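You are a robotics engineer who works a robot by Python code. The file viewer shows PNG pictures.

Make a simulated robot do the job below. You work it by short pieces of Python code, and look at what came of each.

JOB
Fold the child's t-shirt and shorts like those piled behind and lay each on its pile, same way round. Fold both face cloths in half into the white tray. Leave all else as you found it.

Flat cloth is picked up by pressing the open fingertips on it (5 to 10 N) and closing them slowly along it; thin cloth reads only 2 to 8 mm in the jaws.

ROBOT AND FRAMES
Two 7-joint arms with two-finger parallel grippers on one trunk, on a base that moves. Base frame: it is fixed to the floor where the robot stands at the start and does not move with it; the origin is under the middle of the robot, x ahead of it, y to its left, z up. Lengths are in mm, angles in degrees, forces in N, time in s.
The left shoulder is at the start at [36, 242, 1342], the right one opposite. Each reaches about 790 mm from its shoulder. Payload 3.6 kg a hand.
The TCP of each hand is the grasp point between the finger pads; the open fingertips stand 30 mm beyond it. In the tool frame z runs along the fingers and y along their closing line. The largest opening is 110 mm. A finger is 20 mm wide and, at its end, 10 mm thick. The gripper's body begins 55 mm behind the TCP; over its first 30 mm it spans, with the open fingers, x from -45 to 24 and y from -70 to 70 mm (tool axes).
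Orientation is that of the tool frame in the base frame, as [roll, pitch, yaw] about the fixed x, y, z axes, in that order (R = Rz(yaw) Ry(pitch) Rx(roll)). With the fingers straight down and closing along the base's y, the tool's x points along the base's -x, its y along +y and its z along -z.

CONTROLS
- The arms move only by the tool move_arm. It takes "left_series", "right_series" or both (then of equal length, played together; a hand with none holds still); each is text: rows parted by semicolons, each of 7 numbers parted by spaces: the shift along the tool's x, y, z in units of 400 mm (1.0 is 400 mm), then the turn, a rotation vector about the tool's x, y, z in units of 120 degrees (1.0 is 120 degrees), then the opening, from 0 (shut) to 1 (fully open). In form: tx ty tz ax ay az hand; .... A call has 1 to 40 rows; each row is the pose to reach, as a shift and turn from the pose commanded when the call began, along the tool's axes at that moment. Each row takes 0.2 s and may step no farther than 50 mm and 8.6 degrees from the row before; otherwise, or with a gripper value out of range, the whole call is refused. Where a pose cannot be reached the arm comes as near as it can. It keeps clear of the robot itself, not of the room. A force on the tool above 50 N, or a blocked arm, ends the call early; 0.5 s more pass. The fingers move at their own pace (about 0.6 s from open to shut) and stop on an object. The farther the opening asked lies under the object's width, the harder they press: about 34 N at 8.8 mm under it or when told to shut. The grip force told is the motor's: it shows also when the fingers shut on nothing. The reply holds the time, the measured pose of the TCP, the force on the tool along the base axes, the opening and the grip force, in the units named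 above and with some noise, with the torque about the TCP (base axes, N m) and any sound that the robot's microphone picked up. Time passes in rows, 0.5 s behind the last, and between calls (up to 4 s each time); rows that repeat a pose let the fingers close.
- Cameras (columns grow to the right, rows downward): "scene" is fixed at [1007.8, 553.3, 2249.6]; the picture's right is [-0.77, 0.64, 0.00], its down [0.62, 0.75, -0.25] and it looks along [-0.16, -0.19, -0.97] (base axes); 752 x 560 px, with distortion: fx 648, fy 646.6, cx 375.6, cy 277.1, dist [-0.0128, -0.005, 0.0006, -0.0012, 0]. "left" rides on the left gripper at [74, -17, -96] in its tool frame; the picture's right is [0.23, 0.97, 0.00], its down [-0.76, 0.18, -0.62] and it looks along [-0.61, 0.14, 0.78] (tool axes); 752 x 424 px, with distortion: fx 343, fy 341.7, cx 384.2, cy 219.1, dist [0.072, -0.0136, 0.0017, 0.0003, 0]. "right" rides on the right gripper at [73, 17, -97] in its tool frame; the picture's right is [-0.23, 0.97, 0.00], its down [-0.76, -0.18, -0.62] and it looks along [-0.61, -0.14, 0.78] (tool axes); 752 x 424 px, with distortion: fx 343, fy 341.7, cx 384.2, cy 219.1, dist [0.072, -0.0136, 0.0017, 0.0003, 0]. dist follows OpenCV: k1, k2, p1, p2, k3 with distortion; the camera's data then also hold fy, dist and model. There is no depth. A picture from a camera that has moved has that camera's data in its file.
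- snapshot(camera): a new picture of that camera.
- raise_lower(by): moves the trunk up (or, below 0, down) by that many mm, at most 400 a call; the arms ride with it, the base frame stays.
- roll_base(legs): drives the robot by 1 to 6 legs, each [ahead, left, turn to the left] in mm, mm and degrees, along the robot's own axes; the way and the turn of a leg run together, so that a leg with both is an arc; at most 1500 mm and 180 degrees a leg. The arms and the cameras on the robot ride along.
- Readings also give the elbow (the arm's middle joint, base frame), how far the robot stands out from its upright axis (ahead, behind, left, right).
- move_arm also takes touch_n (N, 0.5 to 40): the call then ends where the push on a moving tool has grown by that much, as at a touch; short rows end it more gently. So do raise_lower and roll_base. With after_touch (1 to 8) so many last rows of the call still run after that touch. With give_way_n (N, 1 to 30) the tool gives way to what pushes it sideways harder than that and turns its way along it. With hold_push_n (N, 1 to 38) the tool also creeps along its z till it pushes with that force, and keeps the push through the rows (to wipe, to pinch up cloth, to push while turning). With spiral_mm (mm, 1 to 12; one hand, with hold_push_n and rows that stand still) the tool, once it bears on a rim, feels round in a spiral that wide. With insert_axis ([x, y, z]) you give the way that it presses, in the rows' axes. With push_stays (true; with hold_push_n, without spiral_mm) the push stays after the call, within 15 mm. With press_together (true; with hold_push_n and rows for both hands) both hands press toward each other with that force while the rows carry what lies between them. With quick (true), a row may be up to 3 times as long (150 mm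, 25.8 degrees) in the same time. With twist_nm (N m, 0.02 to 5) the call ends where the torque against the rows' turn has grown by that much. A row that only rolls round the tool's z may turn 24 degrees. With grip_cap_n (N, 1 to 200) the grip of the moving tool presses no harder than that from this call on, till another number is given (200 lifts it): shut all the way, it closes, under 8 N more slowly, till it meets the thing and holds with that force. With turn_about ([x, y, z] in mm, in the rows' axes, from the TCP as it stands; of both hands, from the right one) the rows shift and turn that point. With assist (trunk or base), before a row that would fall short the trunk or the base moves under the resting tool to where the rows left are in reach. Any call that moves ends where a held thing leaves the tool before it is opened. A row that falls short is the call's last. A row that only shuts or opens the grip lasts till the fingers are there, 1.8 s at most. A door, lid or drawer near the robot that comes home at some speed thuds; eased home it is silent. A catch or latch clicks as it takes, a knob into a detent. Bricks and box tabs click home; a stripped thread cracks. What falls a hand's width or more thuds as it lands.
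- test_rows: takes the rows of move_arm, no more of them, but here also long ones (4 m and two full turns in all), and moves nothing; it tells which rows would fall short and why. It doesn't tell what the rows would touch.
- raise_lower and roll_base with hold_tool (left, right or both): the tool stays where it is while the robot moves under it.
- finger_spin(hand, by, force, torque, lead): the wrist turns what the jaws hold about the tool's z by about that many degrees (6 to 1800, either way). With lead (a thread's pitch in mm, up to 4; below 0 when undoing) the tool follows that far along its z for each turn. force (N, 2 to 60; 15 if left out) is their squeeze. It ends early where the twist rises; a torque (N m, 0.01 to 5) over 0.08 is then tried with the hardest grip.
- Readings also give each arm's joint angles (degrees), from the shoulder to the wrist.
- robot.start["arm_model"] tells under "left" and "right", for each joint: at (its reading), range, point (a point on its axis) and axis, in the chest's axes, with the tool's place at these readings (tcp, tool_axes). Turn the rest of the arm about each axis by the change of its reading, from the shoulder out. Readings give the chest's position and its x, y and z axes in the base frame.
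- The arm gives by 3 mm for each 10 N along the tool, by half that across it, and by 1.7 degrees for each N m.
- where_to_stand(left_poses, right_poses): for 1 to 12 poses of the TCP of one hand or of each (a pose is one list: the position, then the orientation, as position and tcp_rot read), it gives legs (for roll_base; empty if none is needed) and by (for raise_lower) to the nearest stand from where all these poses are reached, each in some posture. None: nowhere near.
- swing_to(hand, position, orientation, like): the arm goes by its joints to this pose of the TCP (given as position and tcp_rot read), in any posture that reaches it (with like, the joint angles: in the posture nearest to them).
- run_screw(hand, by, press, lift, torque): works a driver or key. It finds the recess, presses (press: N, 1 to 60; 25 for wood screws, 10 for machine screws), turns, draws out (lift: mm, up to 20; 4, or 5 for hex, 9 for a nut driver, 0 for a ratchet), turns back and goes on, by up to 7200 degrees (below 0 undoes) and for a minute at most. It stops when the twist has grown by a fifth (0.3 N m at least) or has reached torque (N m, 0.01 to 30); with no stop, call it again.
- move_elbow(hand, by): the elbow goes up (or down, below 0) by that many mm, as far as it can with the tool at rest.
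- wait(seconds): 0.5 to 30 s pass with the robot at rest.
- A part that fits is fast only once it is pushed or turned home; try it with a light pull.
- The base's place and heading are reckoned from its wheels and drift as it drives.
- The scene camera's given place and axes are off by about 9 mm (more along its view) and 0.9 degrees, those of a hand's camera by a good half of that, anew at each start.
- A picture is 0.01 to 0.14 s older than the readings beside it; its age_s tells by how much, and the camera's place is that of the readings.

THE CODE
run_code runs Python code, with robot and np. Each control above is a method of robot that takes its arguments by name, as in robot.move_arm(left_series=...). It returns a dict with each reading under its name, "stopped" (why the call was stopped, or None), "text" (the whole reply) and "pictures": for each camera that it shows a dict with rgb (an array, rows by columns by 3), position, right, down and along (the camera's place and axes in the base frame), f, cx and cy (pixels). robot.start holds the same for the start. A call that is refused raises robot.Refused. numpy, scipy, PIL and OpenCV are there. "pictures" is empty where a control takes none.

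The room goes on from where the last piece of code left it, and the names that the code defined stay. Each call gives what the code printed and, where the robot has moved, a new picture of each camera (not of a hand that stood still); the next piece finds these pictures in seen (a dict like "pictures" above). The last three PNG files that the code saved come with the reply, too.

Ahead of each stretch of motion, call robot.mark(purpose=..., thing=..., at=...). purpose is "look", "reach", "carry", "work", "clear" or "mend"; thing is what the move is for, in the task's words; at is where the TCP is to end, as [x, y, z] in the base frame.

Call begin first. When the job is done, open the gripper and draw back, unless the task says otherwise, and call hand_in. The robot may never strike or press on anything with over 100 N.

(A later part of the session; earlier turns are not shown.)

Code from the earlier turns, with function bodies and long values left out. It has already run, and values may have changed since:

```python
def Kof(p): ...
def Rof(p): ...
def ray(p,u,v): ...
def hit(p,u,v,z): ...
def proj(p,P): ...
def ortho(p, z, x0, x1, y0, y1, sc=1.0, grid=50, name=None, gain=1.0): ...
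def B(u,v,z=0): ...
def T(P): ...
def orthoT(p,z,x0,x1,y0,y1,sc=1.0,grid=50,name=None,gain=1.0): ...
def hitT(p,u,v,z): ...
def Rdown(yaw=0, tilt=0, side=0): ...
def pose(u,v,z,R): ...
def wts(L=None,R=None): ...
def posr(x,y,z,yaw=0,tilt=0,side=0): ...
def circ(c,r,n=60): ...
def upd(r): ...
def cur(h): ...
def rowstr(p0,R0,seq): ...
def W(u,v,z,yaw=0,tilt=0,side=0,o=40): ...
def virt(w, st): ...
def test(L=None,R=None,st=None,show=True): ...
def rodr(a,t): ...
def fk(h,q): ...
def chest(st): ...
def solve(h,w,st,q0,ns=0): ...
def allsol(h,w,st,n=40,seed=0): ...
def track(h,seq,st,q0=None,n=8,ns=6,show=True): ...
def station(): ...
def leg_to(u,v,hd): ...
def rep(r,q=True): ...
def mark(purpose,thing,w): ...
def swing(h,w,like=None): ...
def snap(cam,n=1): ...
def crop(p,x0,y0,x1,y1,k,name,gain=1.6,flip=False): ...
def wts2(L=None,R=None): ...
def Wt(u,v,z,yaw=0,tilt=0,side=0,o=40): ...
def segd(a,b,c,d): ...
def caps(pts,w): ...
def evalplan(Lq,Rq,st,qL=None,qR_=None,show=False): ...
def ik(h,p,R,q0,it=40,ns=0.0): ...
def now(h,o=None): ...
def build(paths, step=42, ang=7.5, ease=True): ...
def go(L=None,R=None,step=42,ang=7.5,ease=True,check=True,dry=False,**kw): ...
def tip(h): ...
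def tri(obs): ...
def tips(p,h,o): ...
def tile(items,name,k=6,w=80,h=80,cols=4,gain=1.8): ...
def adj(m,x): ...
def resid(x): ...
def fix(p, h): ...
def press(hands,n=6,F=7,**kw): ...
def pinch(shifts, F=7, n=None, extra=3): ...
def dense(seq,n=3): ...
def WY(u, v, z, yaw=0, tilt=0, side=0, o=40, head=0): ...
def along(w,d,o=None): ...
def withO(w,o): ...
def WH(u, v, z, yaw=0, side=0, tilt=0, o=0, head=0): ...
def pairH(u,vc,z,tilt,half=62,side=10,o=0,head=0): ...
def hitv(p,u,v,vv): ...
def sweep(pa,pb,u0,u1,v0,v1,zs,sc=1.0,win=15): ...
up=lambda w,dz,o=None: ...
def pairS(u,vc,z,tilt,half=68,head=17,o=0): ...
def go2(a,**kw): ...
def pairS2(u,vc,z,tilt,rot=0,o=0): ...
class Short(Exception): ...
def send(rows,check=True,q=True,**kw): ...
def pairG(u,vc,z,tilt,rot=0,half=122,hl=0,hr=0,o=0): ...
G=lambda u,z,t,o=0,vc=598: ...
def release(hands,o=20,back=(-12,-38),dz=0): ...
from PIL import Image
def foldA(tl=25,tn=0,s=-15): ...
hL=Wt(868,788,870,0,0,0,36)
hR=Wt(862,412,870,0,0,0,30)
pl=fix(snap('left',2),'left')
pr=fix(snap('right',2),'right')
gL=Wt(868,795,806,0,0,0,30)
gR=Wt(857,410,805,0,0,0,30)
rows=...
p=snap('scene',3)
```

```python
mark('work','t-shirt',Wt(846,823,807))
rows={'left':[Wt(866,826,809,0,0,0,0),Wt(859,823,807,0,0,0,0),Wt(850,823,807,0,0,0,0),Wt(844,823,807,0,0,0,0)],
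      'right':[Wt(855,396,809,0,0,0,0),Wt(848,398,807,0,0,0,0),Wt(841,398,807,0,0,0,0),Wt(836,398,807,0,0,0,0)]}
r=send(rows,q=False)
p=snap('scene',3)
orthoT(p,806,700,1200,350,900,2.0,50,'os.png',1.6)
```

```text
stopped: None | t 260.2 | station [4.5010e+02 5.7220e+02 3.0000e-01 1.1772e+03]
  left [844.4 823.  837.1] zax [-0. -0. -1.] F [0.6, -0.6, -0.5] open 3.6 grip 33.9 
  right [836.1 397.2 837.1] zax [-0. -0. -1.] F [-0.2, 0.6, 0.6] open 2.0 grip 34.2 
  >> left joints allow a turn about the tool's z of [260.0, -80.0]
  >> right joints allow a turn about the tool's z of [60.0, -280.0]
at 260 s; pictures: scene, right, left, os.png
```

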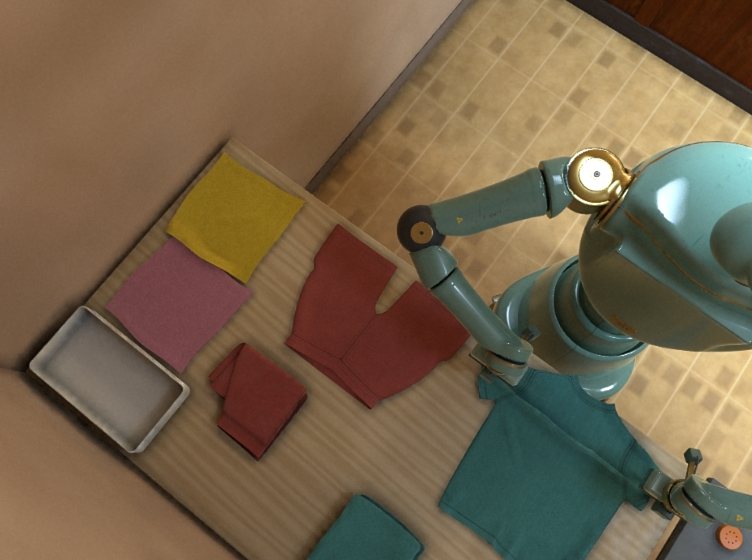

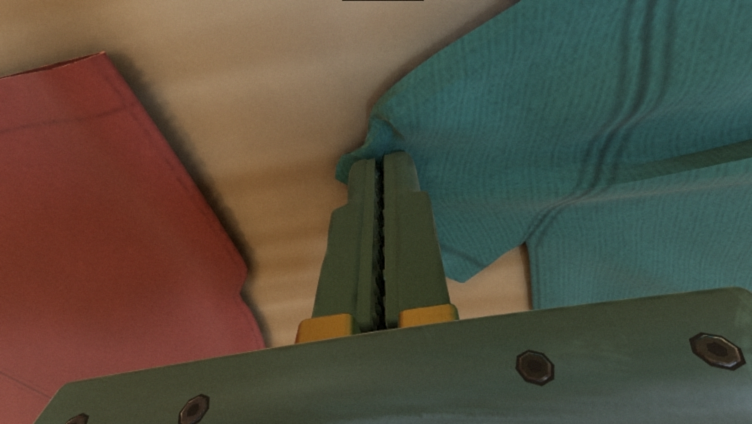

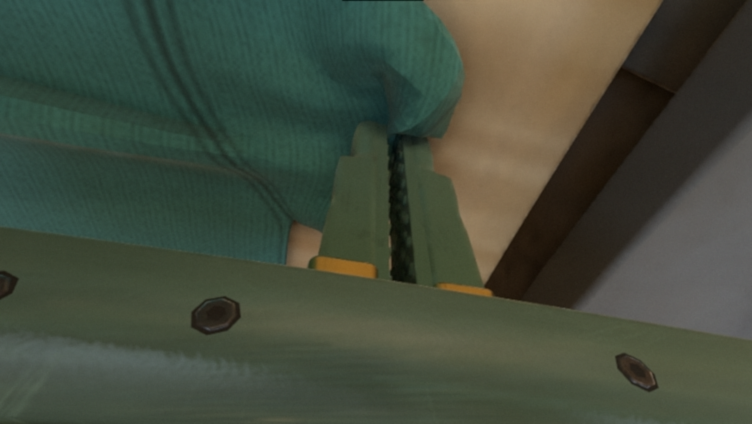

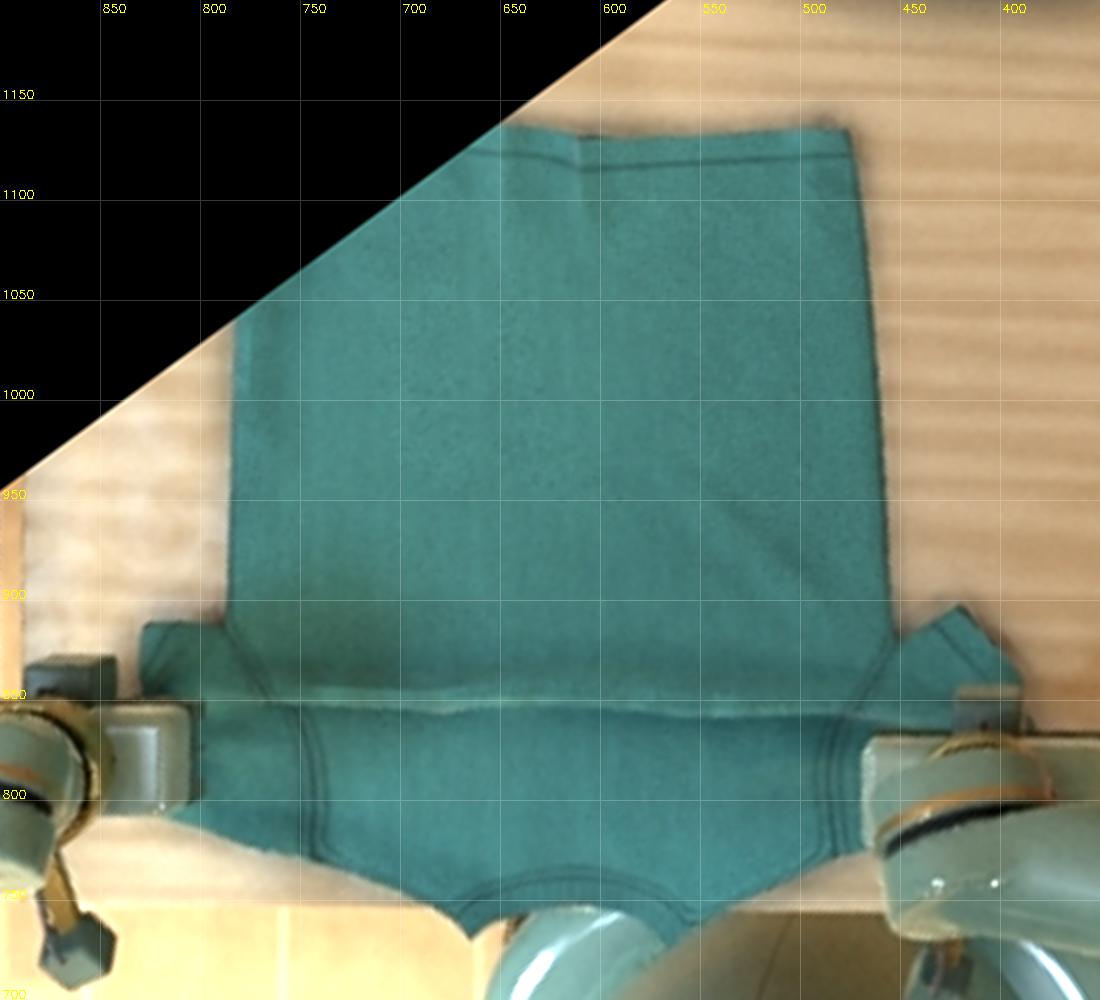

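```python
mark('clear','t-shirt',Wt(880,790,900))
rows={'left':[Wt(844,816,806,0,0,0,0),Wt(844,820,806,0,0,0,12),Wt(844,826,807,0,0,0,26),Wt(844,826,820,0,0,0,28),Wt(846,822,850,0,0,0,28),Wt(860,800,885,0,2,0,28)]}
r=send(rows,q=False)
p=snap('scene',3); pl=fix(snap('left',2),'left'); pr=fix(snap('right',2),'right')
orthoT(p,806,700,1200,350,900,2.0,50,'os.png',1.6)
Image.fromarray(np.clip(np.vstack([np.rot90(pl['rgb'],2),np.rot90(pr['rgb'],2)])*1.4,0,255).astype(np.uint8)).resize((1128,1272)).save('hc.png')
```

```text
stopped: None | t 261.9 | station [4.5010e+02 5.7220e+02 3.0000e-01 1.1772e+03]
  left [858.6 800.  915.6] zax [ 0.04  0.   -1.  ] F [0.2, -0.1, -0.3] open 27.8 grip 0.1 
  right [836.4 397.2 837. ] zax [-0.   -0.01 -1.  ] F [-0.2, 0.2, 0.8] open 2.0 grip 34.2 
  >> left joints allow a turn about the tool's z of [280.0, -70.0]
at 262 s; pictures: scene, left, os.png, hc.png
```

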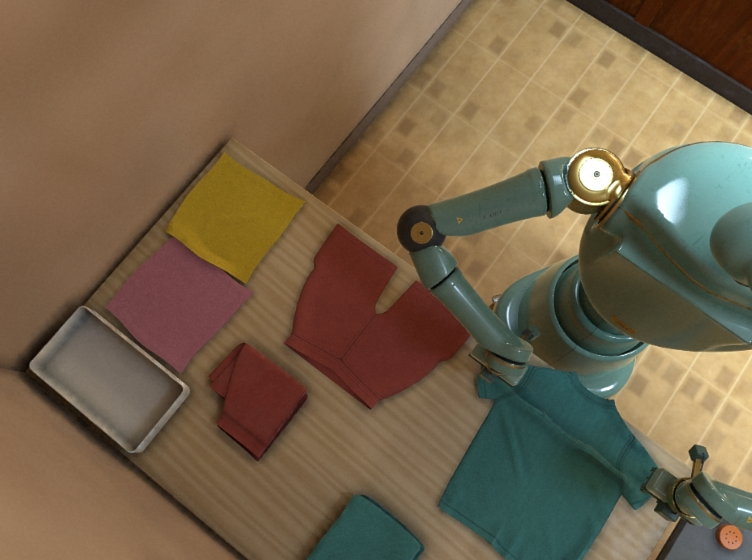

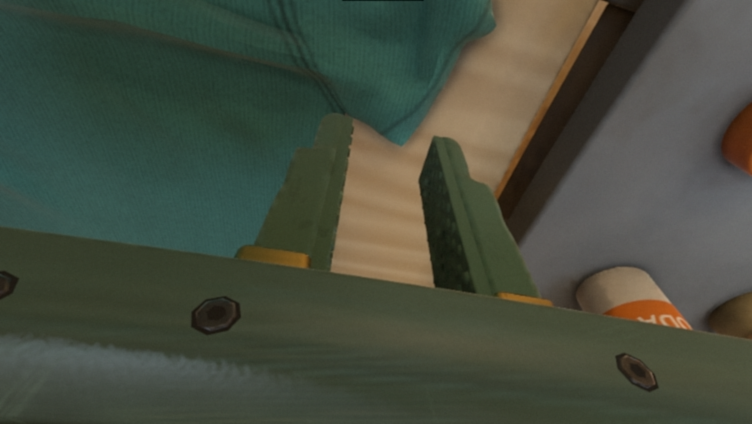

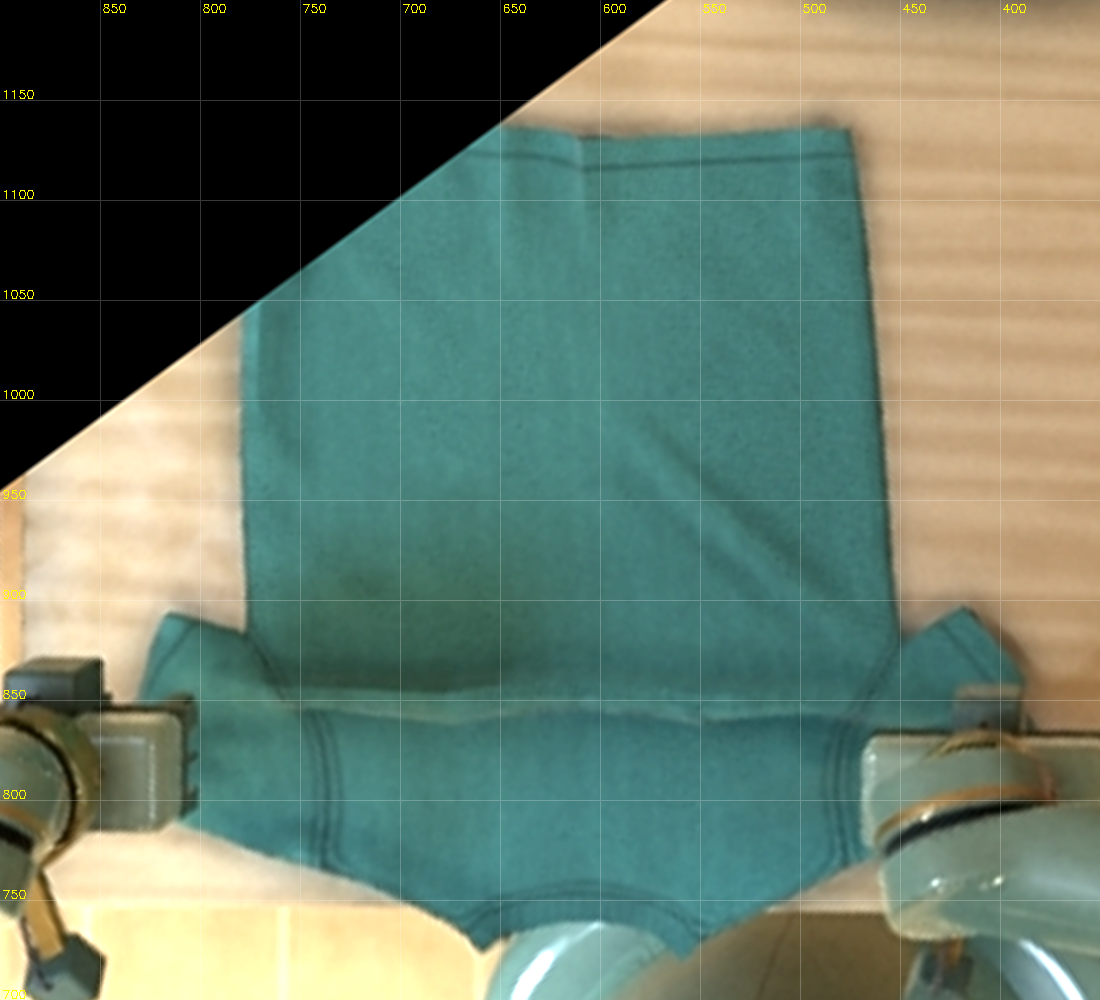

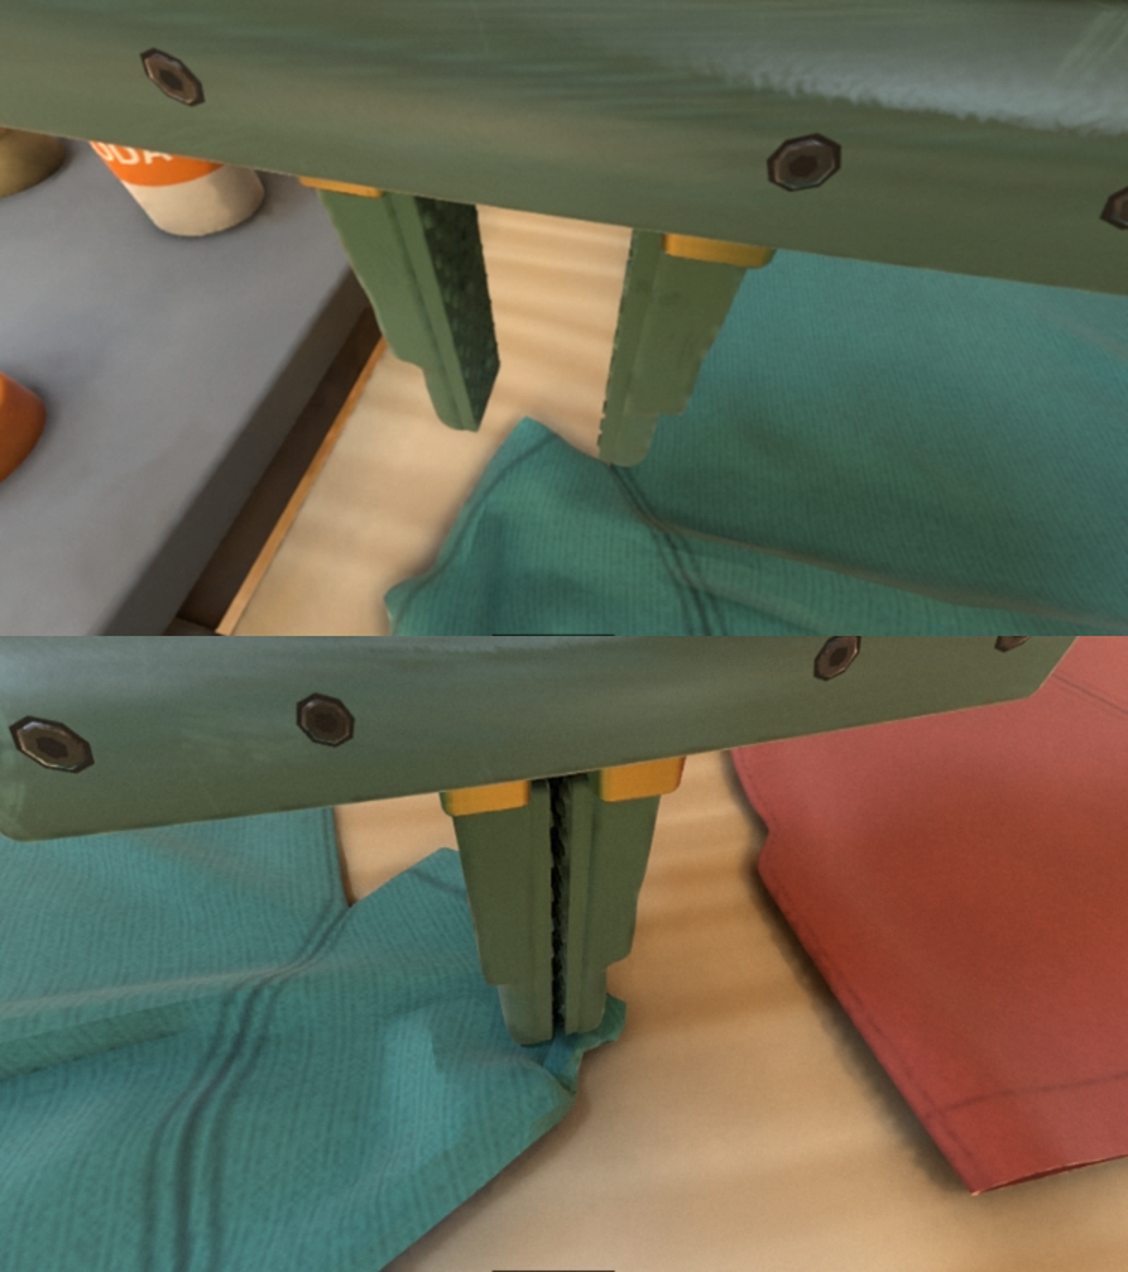

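```python
g=Wt(794,612,806,-90,0,0,28)
seq=[Wt(830,720,885,-40,0,0,28),Wt(797,620,845,-85,0,0,28),up(g,12),g]
print(evalplan(seq,[now('right')]*4,station()))
mark('mend','t-shirt',g)
r=go(seq,None)
r=press(['left'],n=3,F=6)
r=pinch({'left':(-13,0,0)},F=6,n=6,extra=1)
p=snap('scene',3)
orthoT(p,806,700,1200,350,900,2.0,50,'os.png',1.6)
```

```text
(0, 90, 113, 27)
rows 14
stopped: None | t 265.1 | station [4.5020e+02 5.7230e+02 3.0000e-01 1.1772e+03]
  left [793.6 612.5 835.1] zax [-0.01  0.   -1.  ] F [0.4, 0.1, 0.1] open 27.8 grip 0.1 q [  79.   21.  -99.  116.   98. -102.   39.] elbow [ 807.  899. 1067.]
  right [836.4 397.1 837.1] zax [-0. -0. -1.] F [-0.4, 0.1, 0.3] open 2.0 grip 33.5 q [  88.   44. -107.  120.   96.  -88.  106.] elbow [ 764.  133. 1119.]
  >> left joints allow a turn about the tool's z of [210.0, -130.0]
stopped: None | t 266.0 | station [4.5010e+02 5.7220e+02 3.0000e-01 1.1773e+03]
  left [793.7 612.  832.9] zax [-0. -0. -1.] F [0.1, -0.4, 6.7] open 27.7 grip 0.0 
  right [836.1 396.9 837.1] zax [-0. -0. -1.] F [-0.3, 0.3, 0.5] open 2.0 grip 33.9 
  >> left joints allow a turn about the tool's z of [210.0, -130.0]
stopped: None | t 267.7 | station [4.5010e+02 5.7220e+02 3.0000e-01 1.1772e+03]
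  left [781.1 612.2 832.9] zax [ 0.01 -0.   -1.  ] F [2.2, 0.3, 6.3] open 3.8 grip 34.4 
  right [836.2 396.9 837. ] zax [-0. -0. -1.] F [-0.3, 0.3, 0.5] open 2.0 grip 34.4 
  >> left joints allow a turn about the tool's z of [210.0, -130.0]
at 268 s; pictures: scene, left, os.png
```

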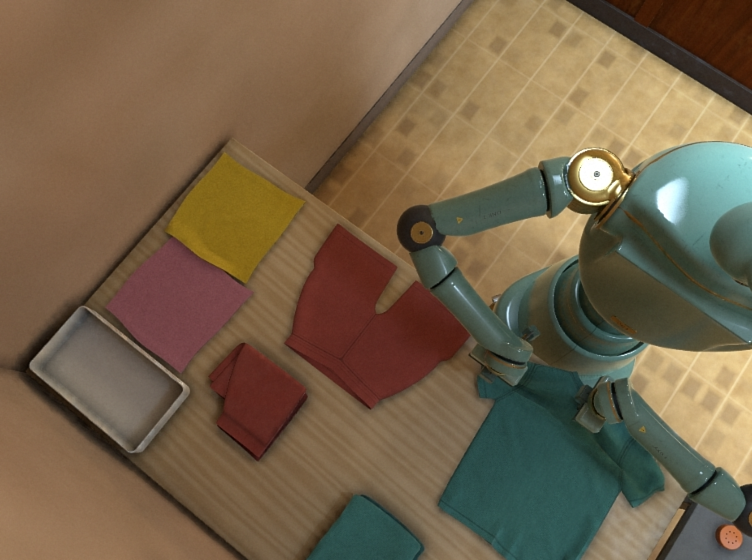

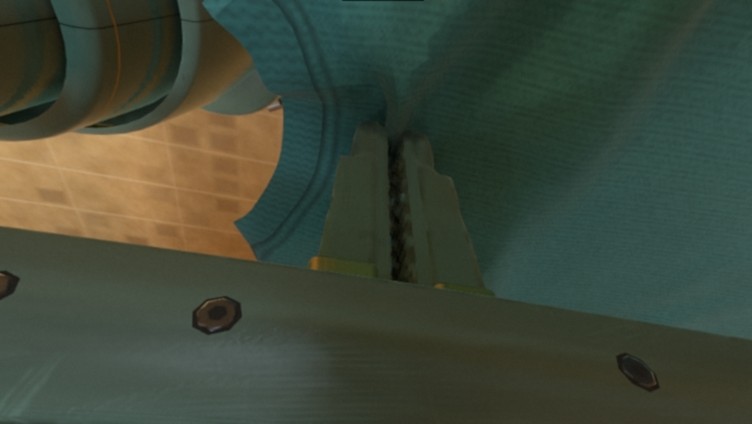

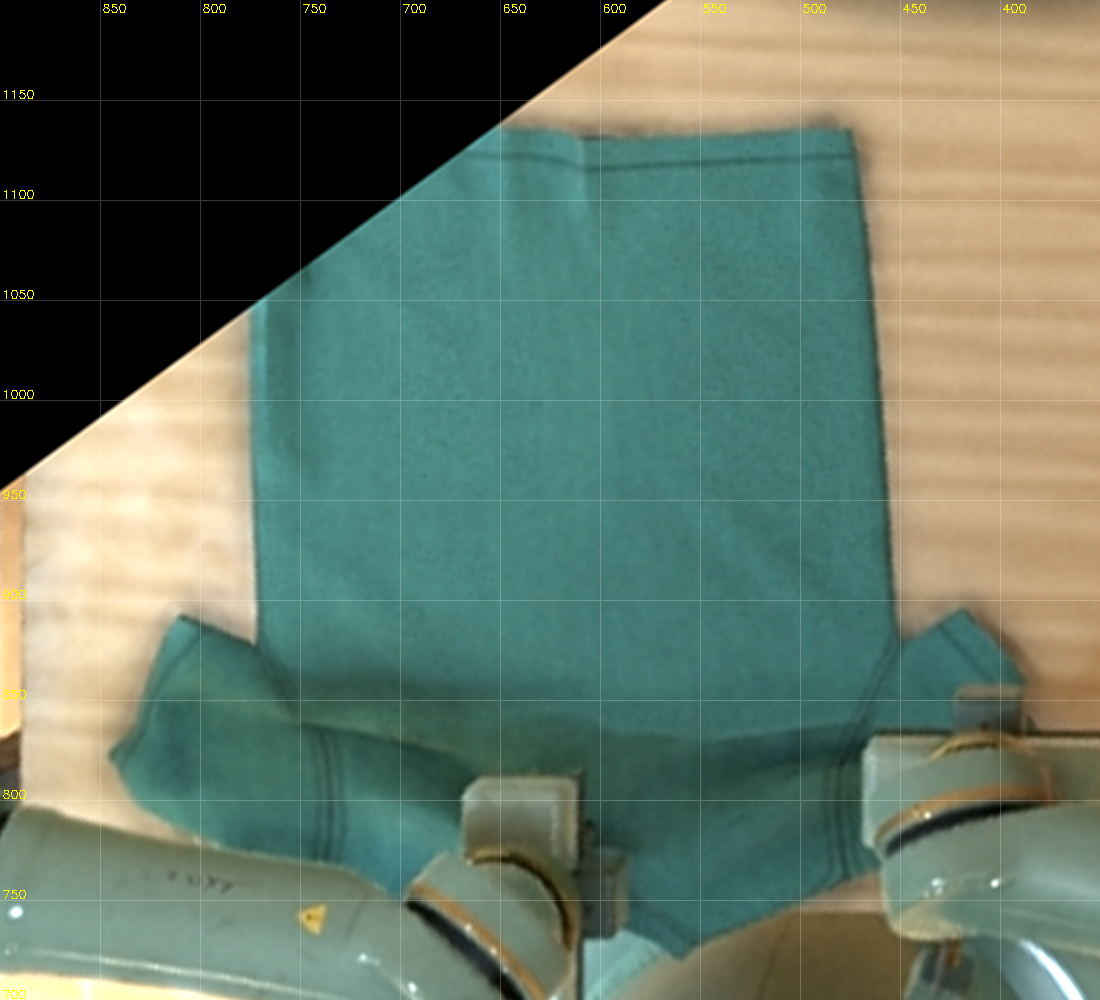

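```python
mark('mend','t-shirt',Wt(764,612,803))
p0,R0_=cur('left')
rows={'left':[(p0+B(-16*i/5,0,0),R0_,34*i/5) for i in range(1,6)]}
r=send(rows,check=False,q=False,hold_push_n=4)
mark('reach','t-shirt',Wt(1118,490,860))
r=go([up(now('left',34),25),Wt(830,625,900,-72,0,0,32),Wt(900,640,925,-50,4,0,30)],None)
p=snap('scene',3)
orthoT(p,806,660,1160,350,900,2.0,50,'os.png',1.6)
```

```text
stopped: None | t 269.3 | station [4.5020e+02 5.7230e+02 3.0000e-01 1.1772e+03]
  left [765.3 612.3 832.6] zax [ 0. -0. -1.] F [0.9, 0.5, 4.0] open 31.7 grip 0.5 
  right [836.2 397.1 837.1] zax [-0.   -0.01 -1.  ] F [-0.5, 0.1, 0.5] open 2.0 grip 34.2 
  >> left joints allow a turn about the tool's z of [220.0, -120.0]
rows 7
stopped: None | t 271.4 | station [4.5010e+02 5.7220e+02 3.0000e-01 1.1767e+03]
  left [898.1 639.6 953.4] zax [ 0.06  0.   -1.  ] F [-0.3, 0.1, -0.4] open 31.7 grip 0.1 q [  98.   26.  -95.  108.  116. -103.   65.] elbow [ 820.  920. 1167.]
  right [836.4 397.  837.1] zax [-0.   -0.01 -1.  ] F [-0.3, -0.1, 0.5] open 2.0 grip 33.8 q [  88.   44. -107.  120.   96.  -88.  106.] elbow [ 764.  133. 1118.]
  >> left joints allow a turn about the tool's z of [260.0, -140.0]
at 271 s; pictures: scene, left, os.png
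```

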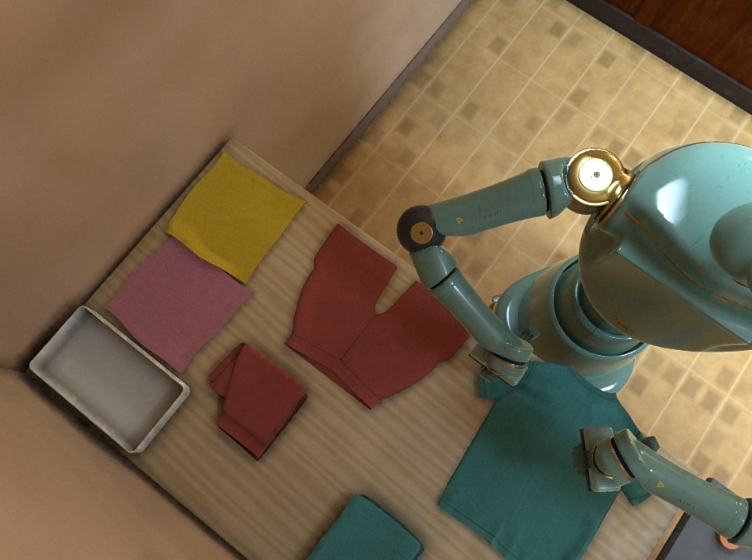

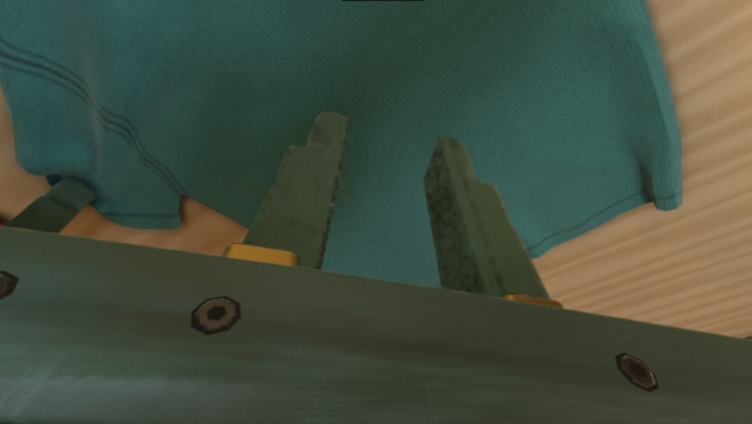

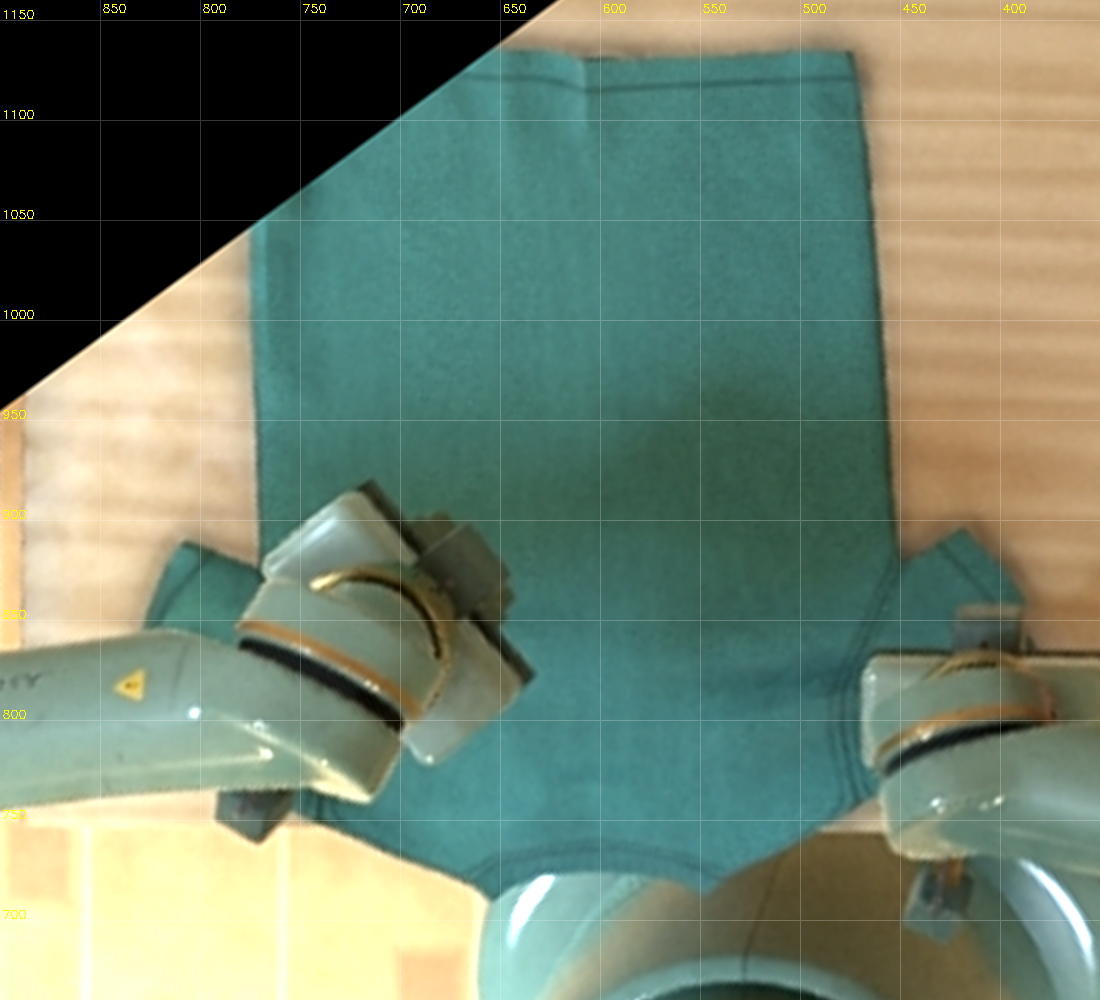

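```python
def foldA2(tl=22):
    Lq=[Wt(1118,483,850,0,tl,0,28),Wt(1118,483,805,0,tl,0,28),Wt(1118,500,832,0,tl,-8,0),Wt(1116,532,848,0,tl,-18,0),Wt(1114,562,840,0,tl,-28,0),Wt(1113,582,820,0,tl,-32,0)]
    Rq=[Wt(836,397,807,0,0,0,0)]*2+[Wt(834,440,862,0,0,-6,0),Wt(830,512,895,0,0,-14,0),Wt(826,585,868,0,0,-22,0),Wt(824,634,822,0,0,-26,0)]
    return Lq,Rq
for st in [(510,620,-15,1176.7),(530,640,-18,1176.7),(530,600,-15,1176.7),(540,660,-24,1176.7)]:
    for tl in (22,30):
        Lq,Rq=foldA2(tl)
        print(st,tl,evalplan([Wt(1000,580,920,-20,12,0,28)]+Lq,[Rq[0]]+Rq,st))
        test([Wt(1000,580,920,-20,12,0,28)]+Lq,[Rq[0]]+Rq,st)
```

```text
(510, 620, -15, 1176.7) 22 (5, 67, 66, 3)
every row is in reach
(510, 620, -15, 1176.7) 30 (5, 52, 66, 3)
every row is in reach
(530, 640, -18, 1176.7) 22 (0, 79, 46, 3)
right hand would fall short: row 6, 7 (row 6: the arm would meet the robot's body; short by 48.0 mm and 5.0 degrees; another posture of the arm reaches the last pose; with assist the robot looks for a place from which the rows are in reach)
(530, 640, -18, 1176.7) 30 (0, 61, 46, 3)
right hand would fall short: row 6, 7 (row 6: the arm would meet the robot's body; short by 48.0 mm and 5.0 degrees; another posture of the arm reaches the last pose; with assist the robot looks for a place from which the rows are in reach)
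(530, 600, -15, 1176.7) 22 (16, 83, 49, 3)
right hand would fall short: row 5, 6, 7 (row 5: the arm would meet the robot's body; short by 4.0 mm and 0.0 degrees; no clear posture reaches the last pose from here; it does with the base -71.0 mm ahead and 71.0 to the left; it does with the tool turned by [5.0, 13.0, -5.0] degrees about the base axes; with assist the robot looks for a place from which the rows are in reach)
(530, 600, -15, 1176.7) 30 (16, 65, 49, 3)
right hand would fall short: row 5, 6, 7 (row 5: the arm would meet the robot's body; short by 4.0 mm and 0.0 degrees; no clear posture reaches the last pose from here; it does with the base -71.0 mm ahead and 71.0 to the left; it does with the tool turned by [5.0, 13.0, -5.0] degrees about the base axes; with assist the robot looks for a place from which the rows are in reach)
(540, 660, -24, 1176.7) 22 (1, 94, 36, 3)
right hand would fall short: row 6, 7 (row 6: the arm would meet the robot's body; short by 62.0 mm and 6.0 degrees; another posture of the arm reaches the last pose; with assist the robot looks for a place from which the rows are in reach)
(540, 660, -24, 1176.7) 30 (1, 74, 36, 3)
right hand would fall short: row 6, 7 (row 6: the arm would meet the robot's body; short by 62.0 mm and 6.0 degrees; another posture of the arm reaches the last pose; with assist the robot looks for a place from which the rows are in reach)
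at 271 s; pictures: scene
```

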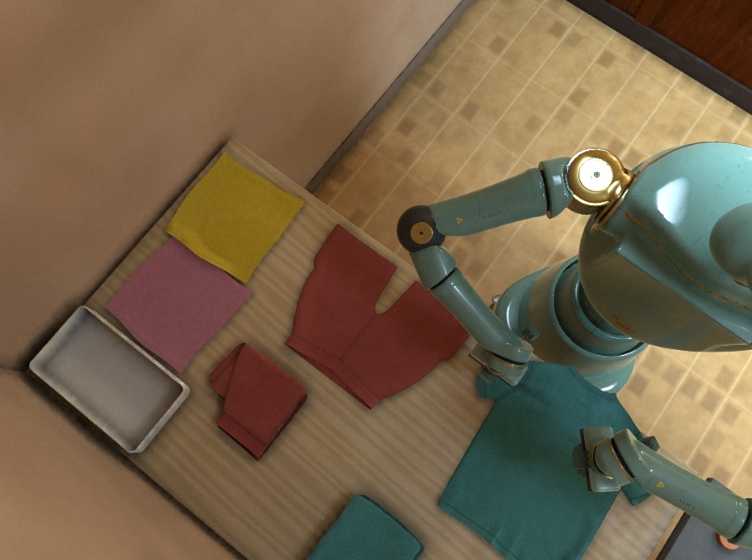

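```python
mark('reach','t-shirt',Wt(1118,483,850,0,22))
r=rep(robot.roll_base(legs=[leg_to(510,620,-15)],hold_tool='right'))
print(tip('left'),tip('right'))
r=go([Wt(1050,520,900,-25,14,0,28),Wt(1112,484,848,0,22,0,28)],None)
p=snap('scene',3); pl=fix(snap('left',2),'left')
orthoT(p,806,660,1160,350,900,2.0,50,'os.png',1.6)
orthoT(pl,803,1040,1200,400,620,4.0,20,'ol.png',1.6)
```

```text
stopped: None | t 274.1 | station [ 508.5  618.1  -15.8 1176.9]
  left [960.1 563.2 953.4] zax [ 0.06 -0.01 -1.  ] F [0.2, 0.0, -0.1] open 31.7 grip 0.1 q [  98.   26.  -95.  108.  116. -103.   65.] elbow [ 961.  854. 1167.]
  right [834.8 395.3 837.6] zax [-0.01 -0.   -1.  ] F [-0.4, 0.0, 0.5] open 2.0 grip 33.6 q [  88.   36. -106.  120.   96.  -90.  100.] elbow [ 727.  141. 1112.]
[961.9774816  562.81192848 923.46050347] [834.60493791 395.22871345 807.60091384]
rows 10
stopped: None | t 276.6 | station [ 508.3  618.   -15.8 1176.7]
  left [1100.7  484.3  876.3] zax [ 0.38 -0.   -0.93] F [0.0, -0.1, -0.6] open 28.7 grip 0.0 q [  91.    7. -101.   69.   89.  -86.  111.] elbow [ 949.  753. 1125.]
  right [835.  394.8 837.4] zax [-0.01 -0.   -1.  ] F [-0.3, -0.1, 0.3] open 2.0 grip 34.0 q [  88.   36. -106.  120.   96.  -90.  100.] elbow [ 727.  141. 1112.]
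  >> left joints allow a turn about the tool's z of [280.0, -60.0]
at 277 s; pictures: scene, left, os.png, ol.png
```

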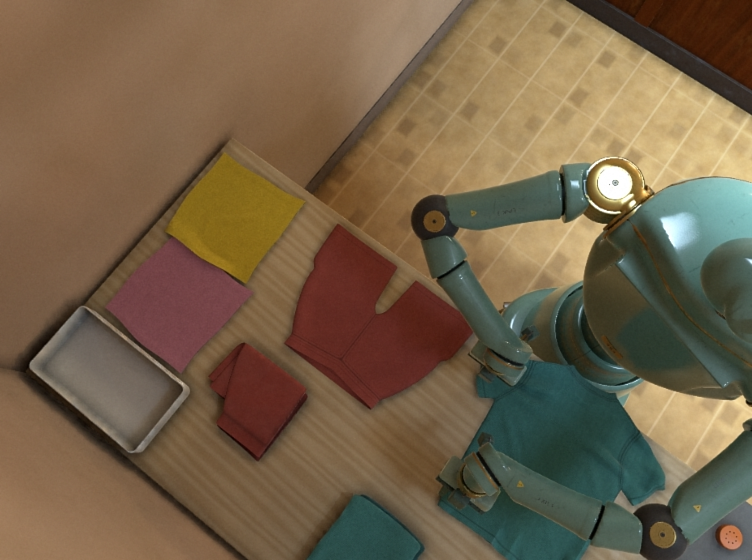

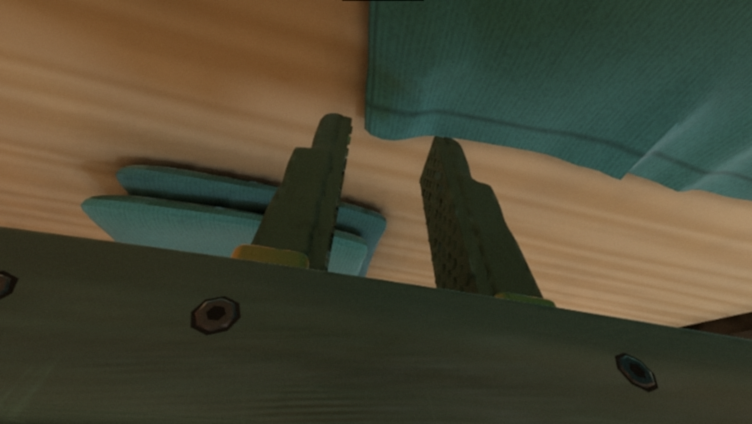

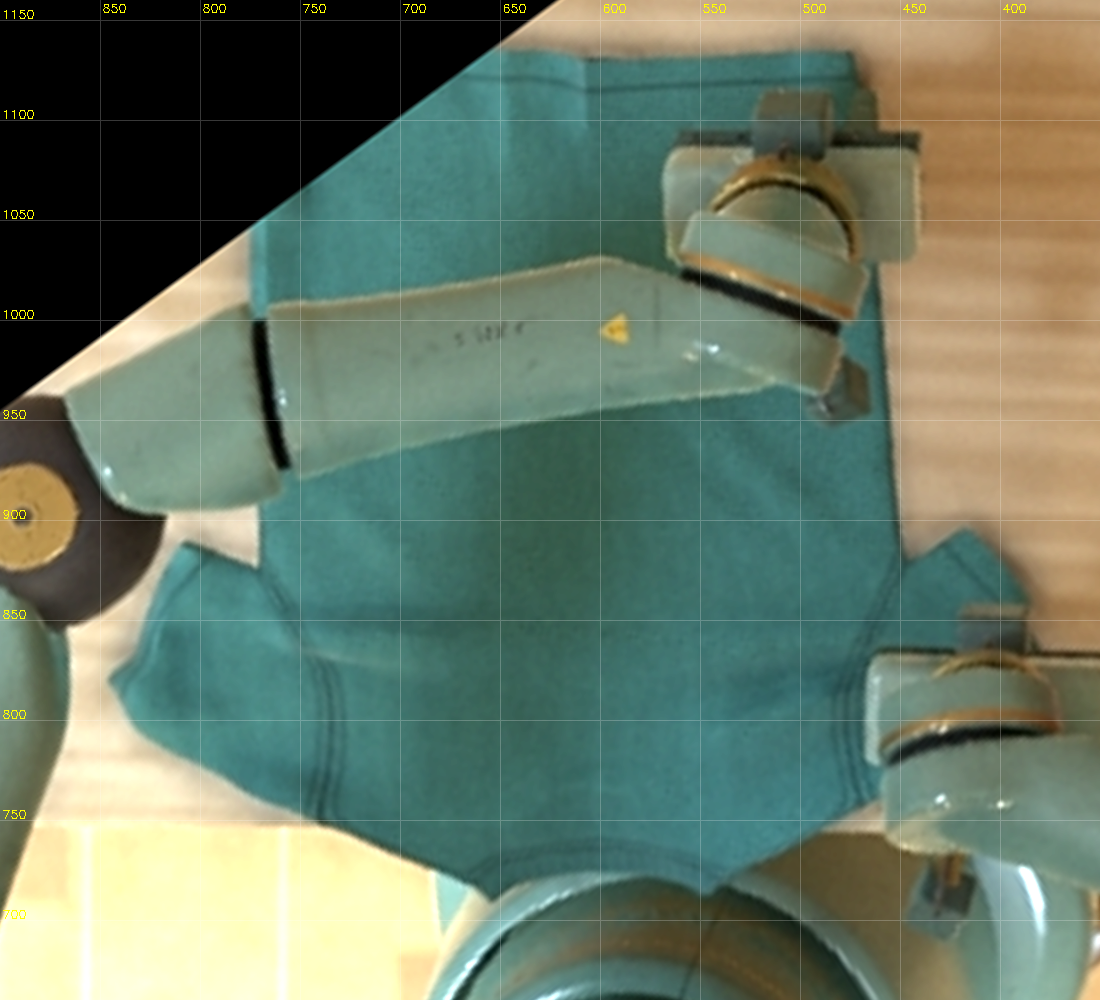

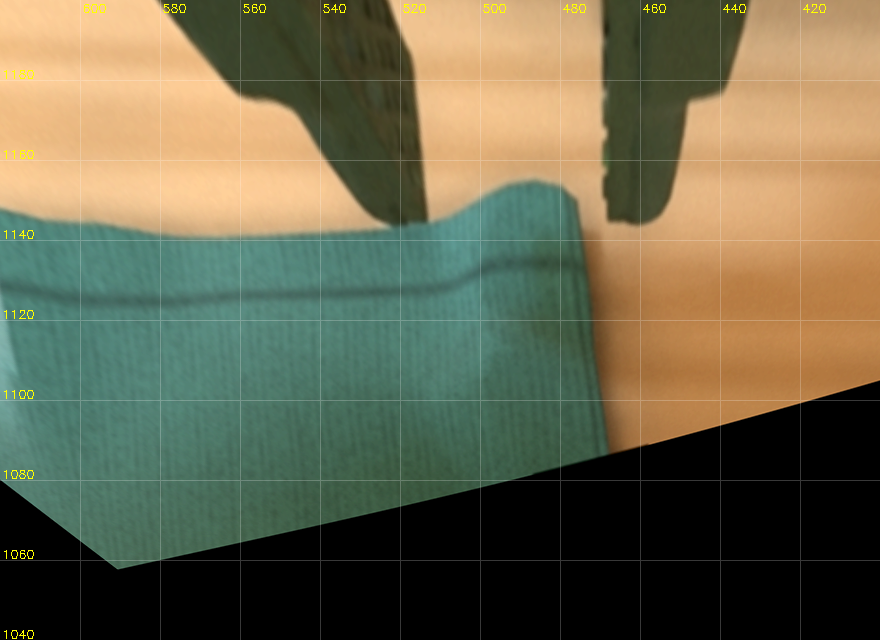

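```python
g=Wt(1120,482,808,0,22,0,28)
mark('reach','t-shirt',g)
r=go([up(g,18),g],None,q=False)
r=press(['left'],n=3,F=6)
r=pinch({'left':(0,0,0)},F=6,n=6,extra=1)
print(tip('left'))
p=snap('scene',3)
orthoT(p,806,660,1160,350,900,2.0,50,'os.png',1.6)
```

```text
rows 2
stopped: None | t 277.6 | station [ 508.3  618.   -15.8 1176.7]
  left [1109.3  481.6  835.2] zax [ 0.37 -0.   -0.93] F [-0.1, -0.4, 1.3] open 28.7 grip 0.1 
  right [835.  394.7 837.5] zax [-0.01 -0.   -1.  ] F [-0.3, 0.0, 0.2] open 2.0 grip 33.6 
  >> left joints allow a turn about the tool's z of [270.0, -60.0]
stopped: None | t 278.5 | station [ 508.3  618.   -15.8 1176.8]
  left [1109.6  481.2  834.9] zax [ 0.37  0.   -0.93] F [-1.6, 0.2, 6.3] open 28.9 grip 0.2 
  right [834.7 394.7 837.6] zax [-0.01 -0.   -1.  ] F [-0.2, 0.1, 0.1] open 2.0 grip 34.1 
  >> left joints allow a turn about the tool's z of [270.0, -70.0]
stopped: None | t 281.3 | station [ 508.3  618.   -15.8 1176.7]
  left [1110.4  481.7  835. ] zax [ 0.37  0.   -0.93] F [-1.6, 0.9, 6.1] open 3.0 grip 34.1 
  right [834.7 394.8 837.6] zax [-0.01 -0.   -1.  ] F [-0.2, 0.0, 0.4] open 2.0 grip 33.5 
  >> left joints allow a turn about the tool's z of [270.0, -70.0]
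[1121.6364894   481.79912145  807.16495478]
at 281 s; pictures: scene, left, os.png
```

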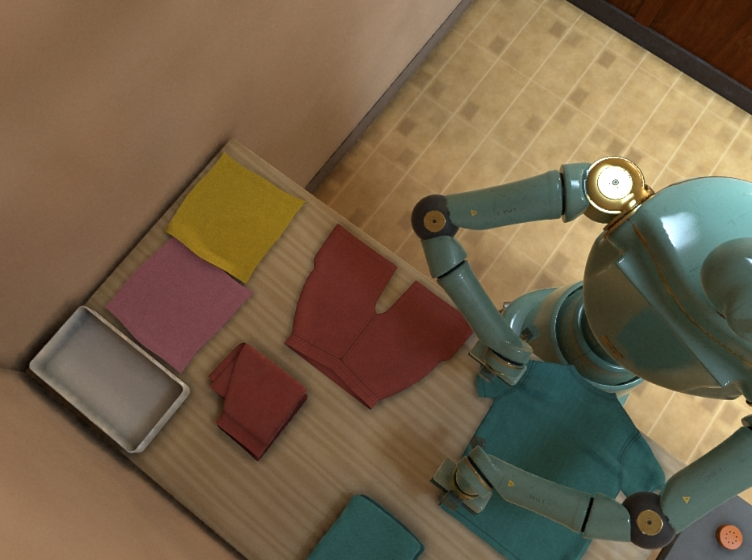

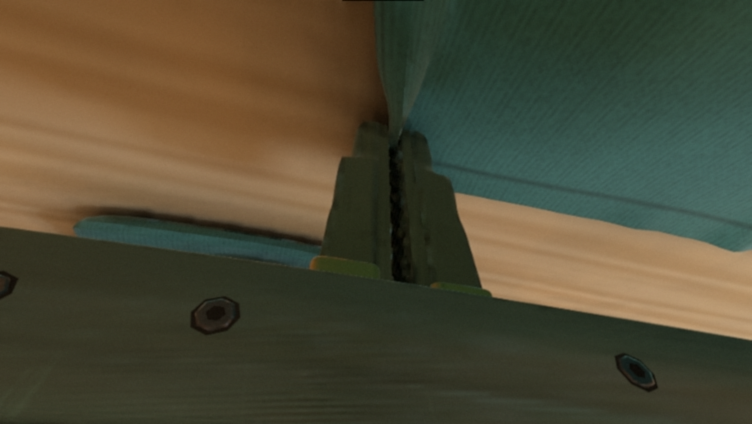

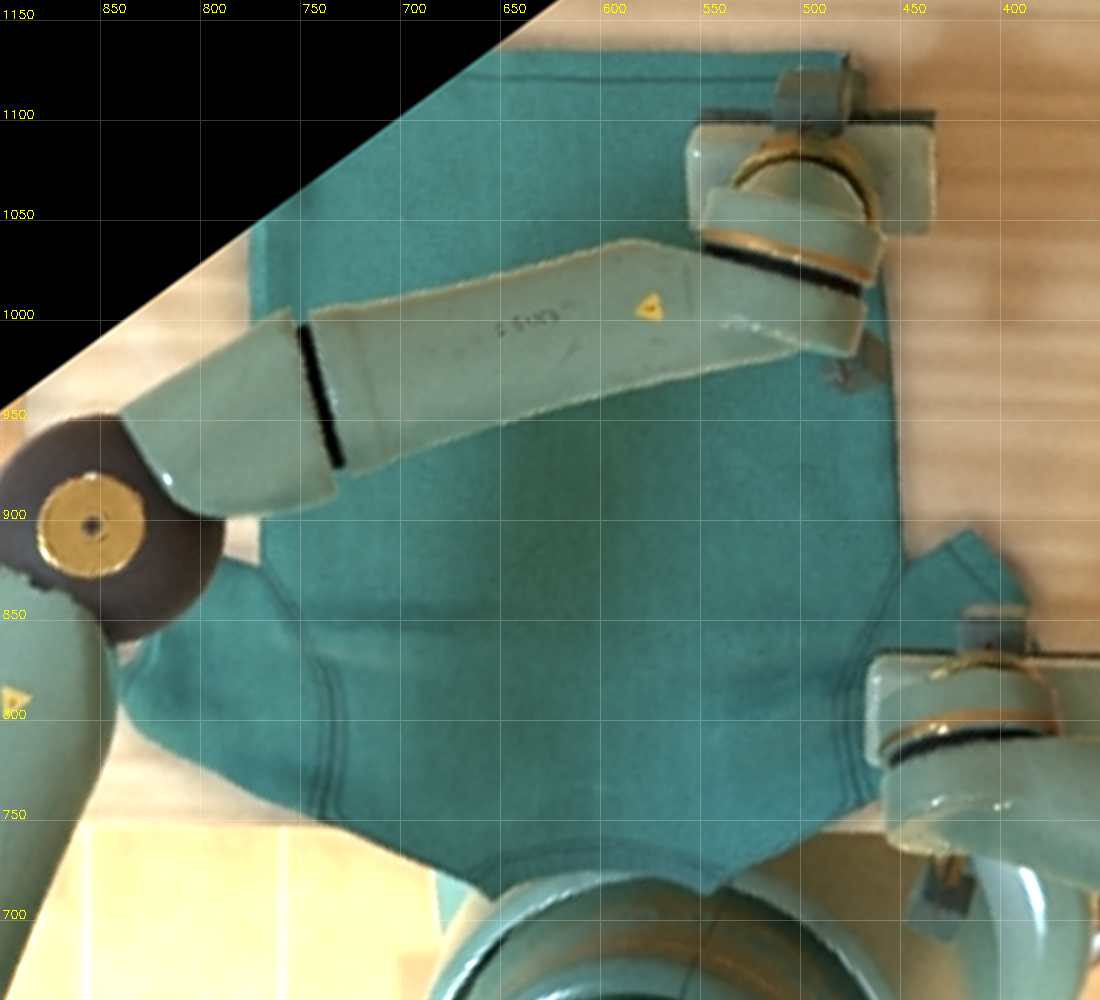

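```python
tl=22
Lq=[Wt(1121,487,820,0,tl,-2,0),Wt(1119,502,838,0,tl,-8,0),Wt(1117,532,849,0,tl,-18,0),Wt(1115,562,841,0,tl,-28,0),Wt(1114,583,823,0,tl,-32,0)]
Rq=[Wt(835,406,832,0,0,-2,0),Wt(833,442,872,0,0,-6,0),Wt(830,512,898,0,0,-14,0),Wt(826,585,870,0,0,-22,0),Wt(823,632,824,0,0,-26,0)]
mark('work','t-shirt',Rq[-1])
r=go(Lq,Rq,step=26,ang=5)
p=snap('scene',3); pl=fix(snap('left',2),'left'); pr=fix(snap('right',2),'right')
orthoT(p,808,660,1160,350,900,2.0,50,'os.png',1.6)
Image.fromarray(np.clip(np.vstack([np.rot90(pl['rgb'],2),np.rot90(pr['rgb'],2)])*1.4,0,255).astype(np.uint8)).resize((1128,1272)).save('hc.png')
```

```text
rows 12
stopped: None | t 284.3 | station [ 508.3  618.   -15.8 1177.7]
  left [1102.4  597.3  843.8] zax [ 0.38 -0.49 -0.79] F [0.0, 0.0, -0.4] open 2.9 grip 34.2 q [ 77.  42. -93.  96.  64. -47. 103.] elbow [ 923.  946. 1079.]
  right [823.2 645.1 850.9] zax [-0.   -0.44 -0.9 ] F [-0.2, -0.3, 0.4] open 2.0 grip 34.2 q [  75.  -23. -101.   80.  126. -145.  148.] elbow [ 797.  441. 1056.]
  >> left joints allow a turn about the tool's z of [330.0, -80.0]
  >> right joints allow a turn about the tool's z of [20.0, -330.0]
at 284 s; pictures: scene, right, left, os.png, hc.png
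```

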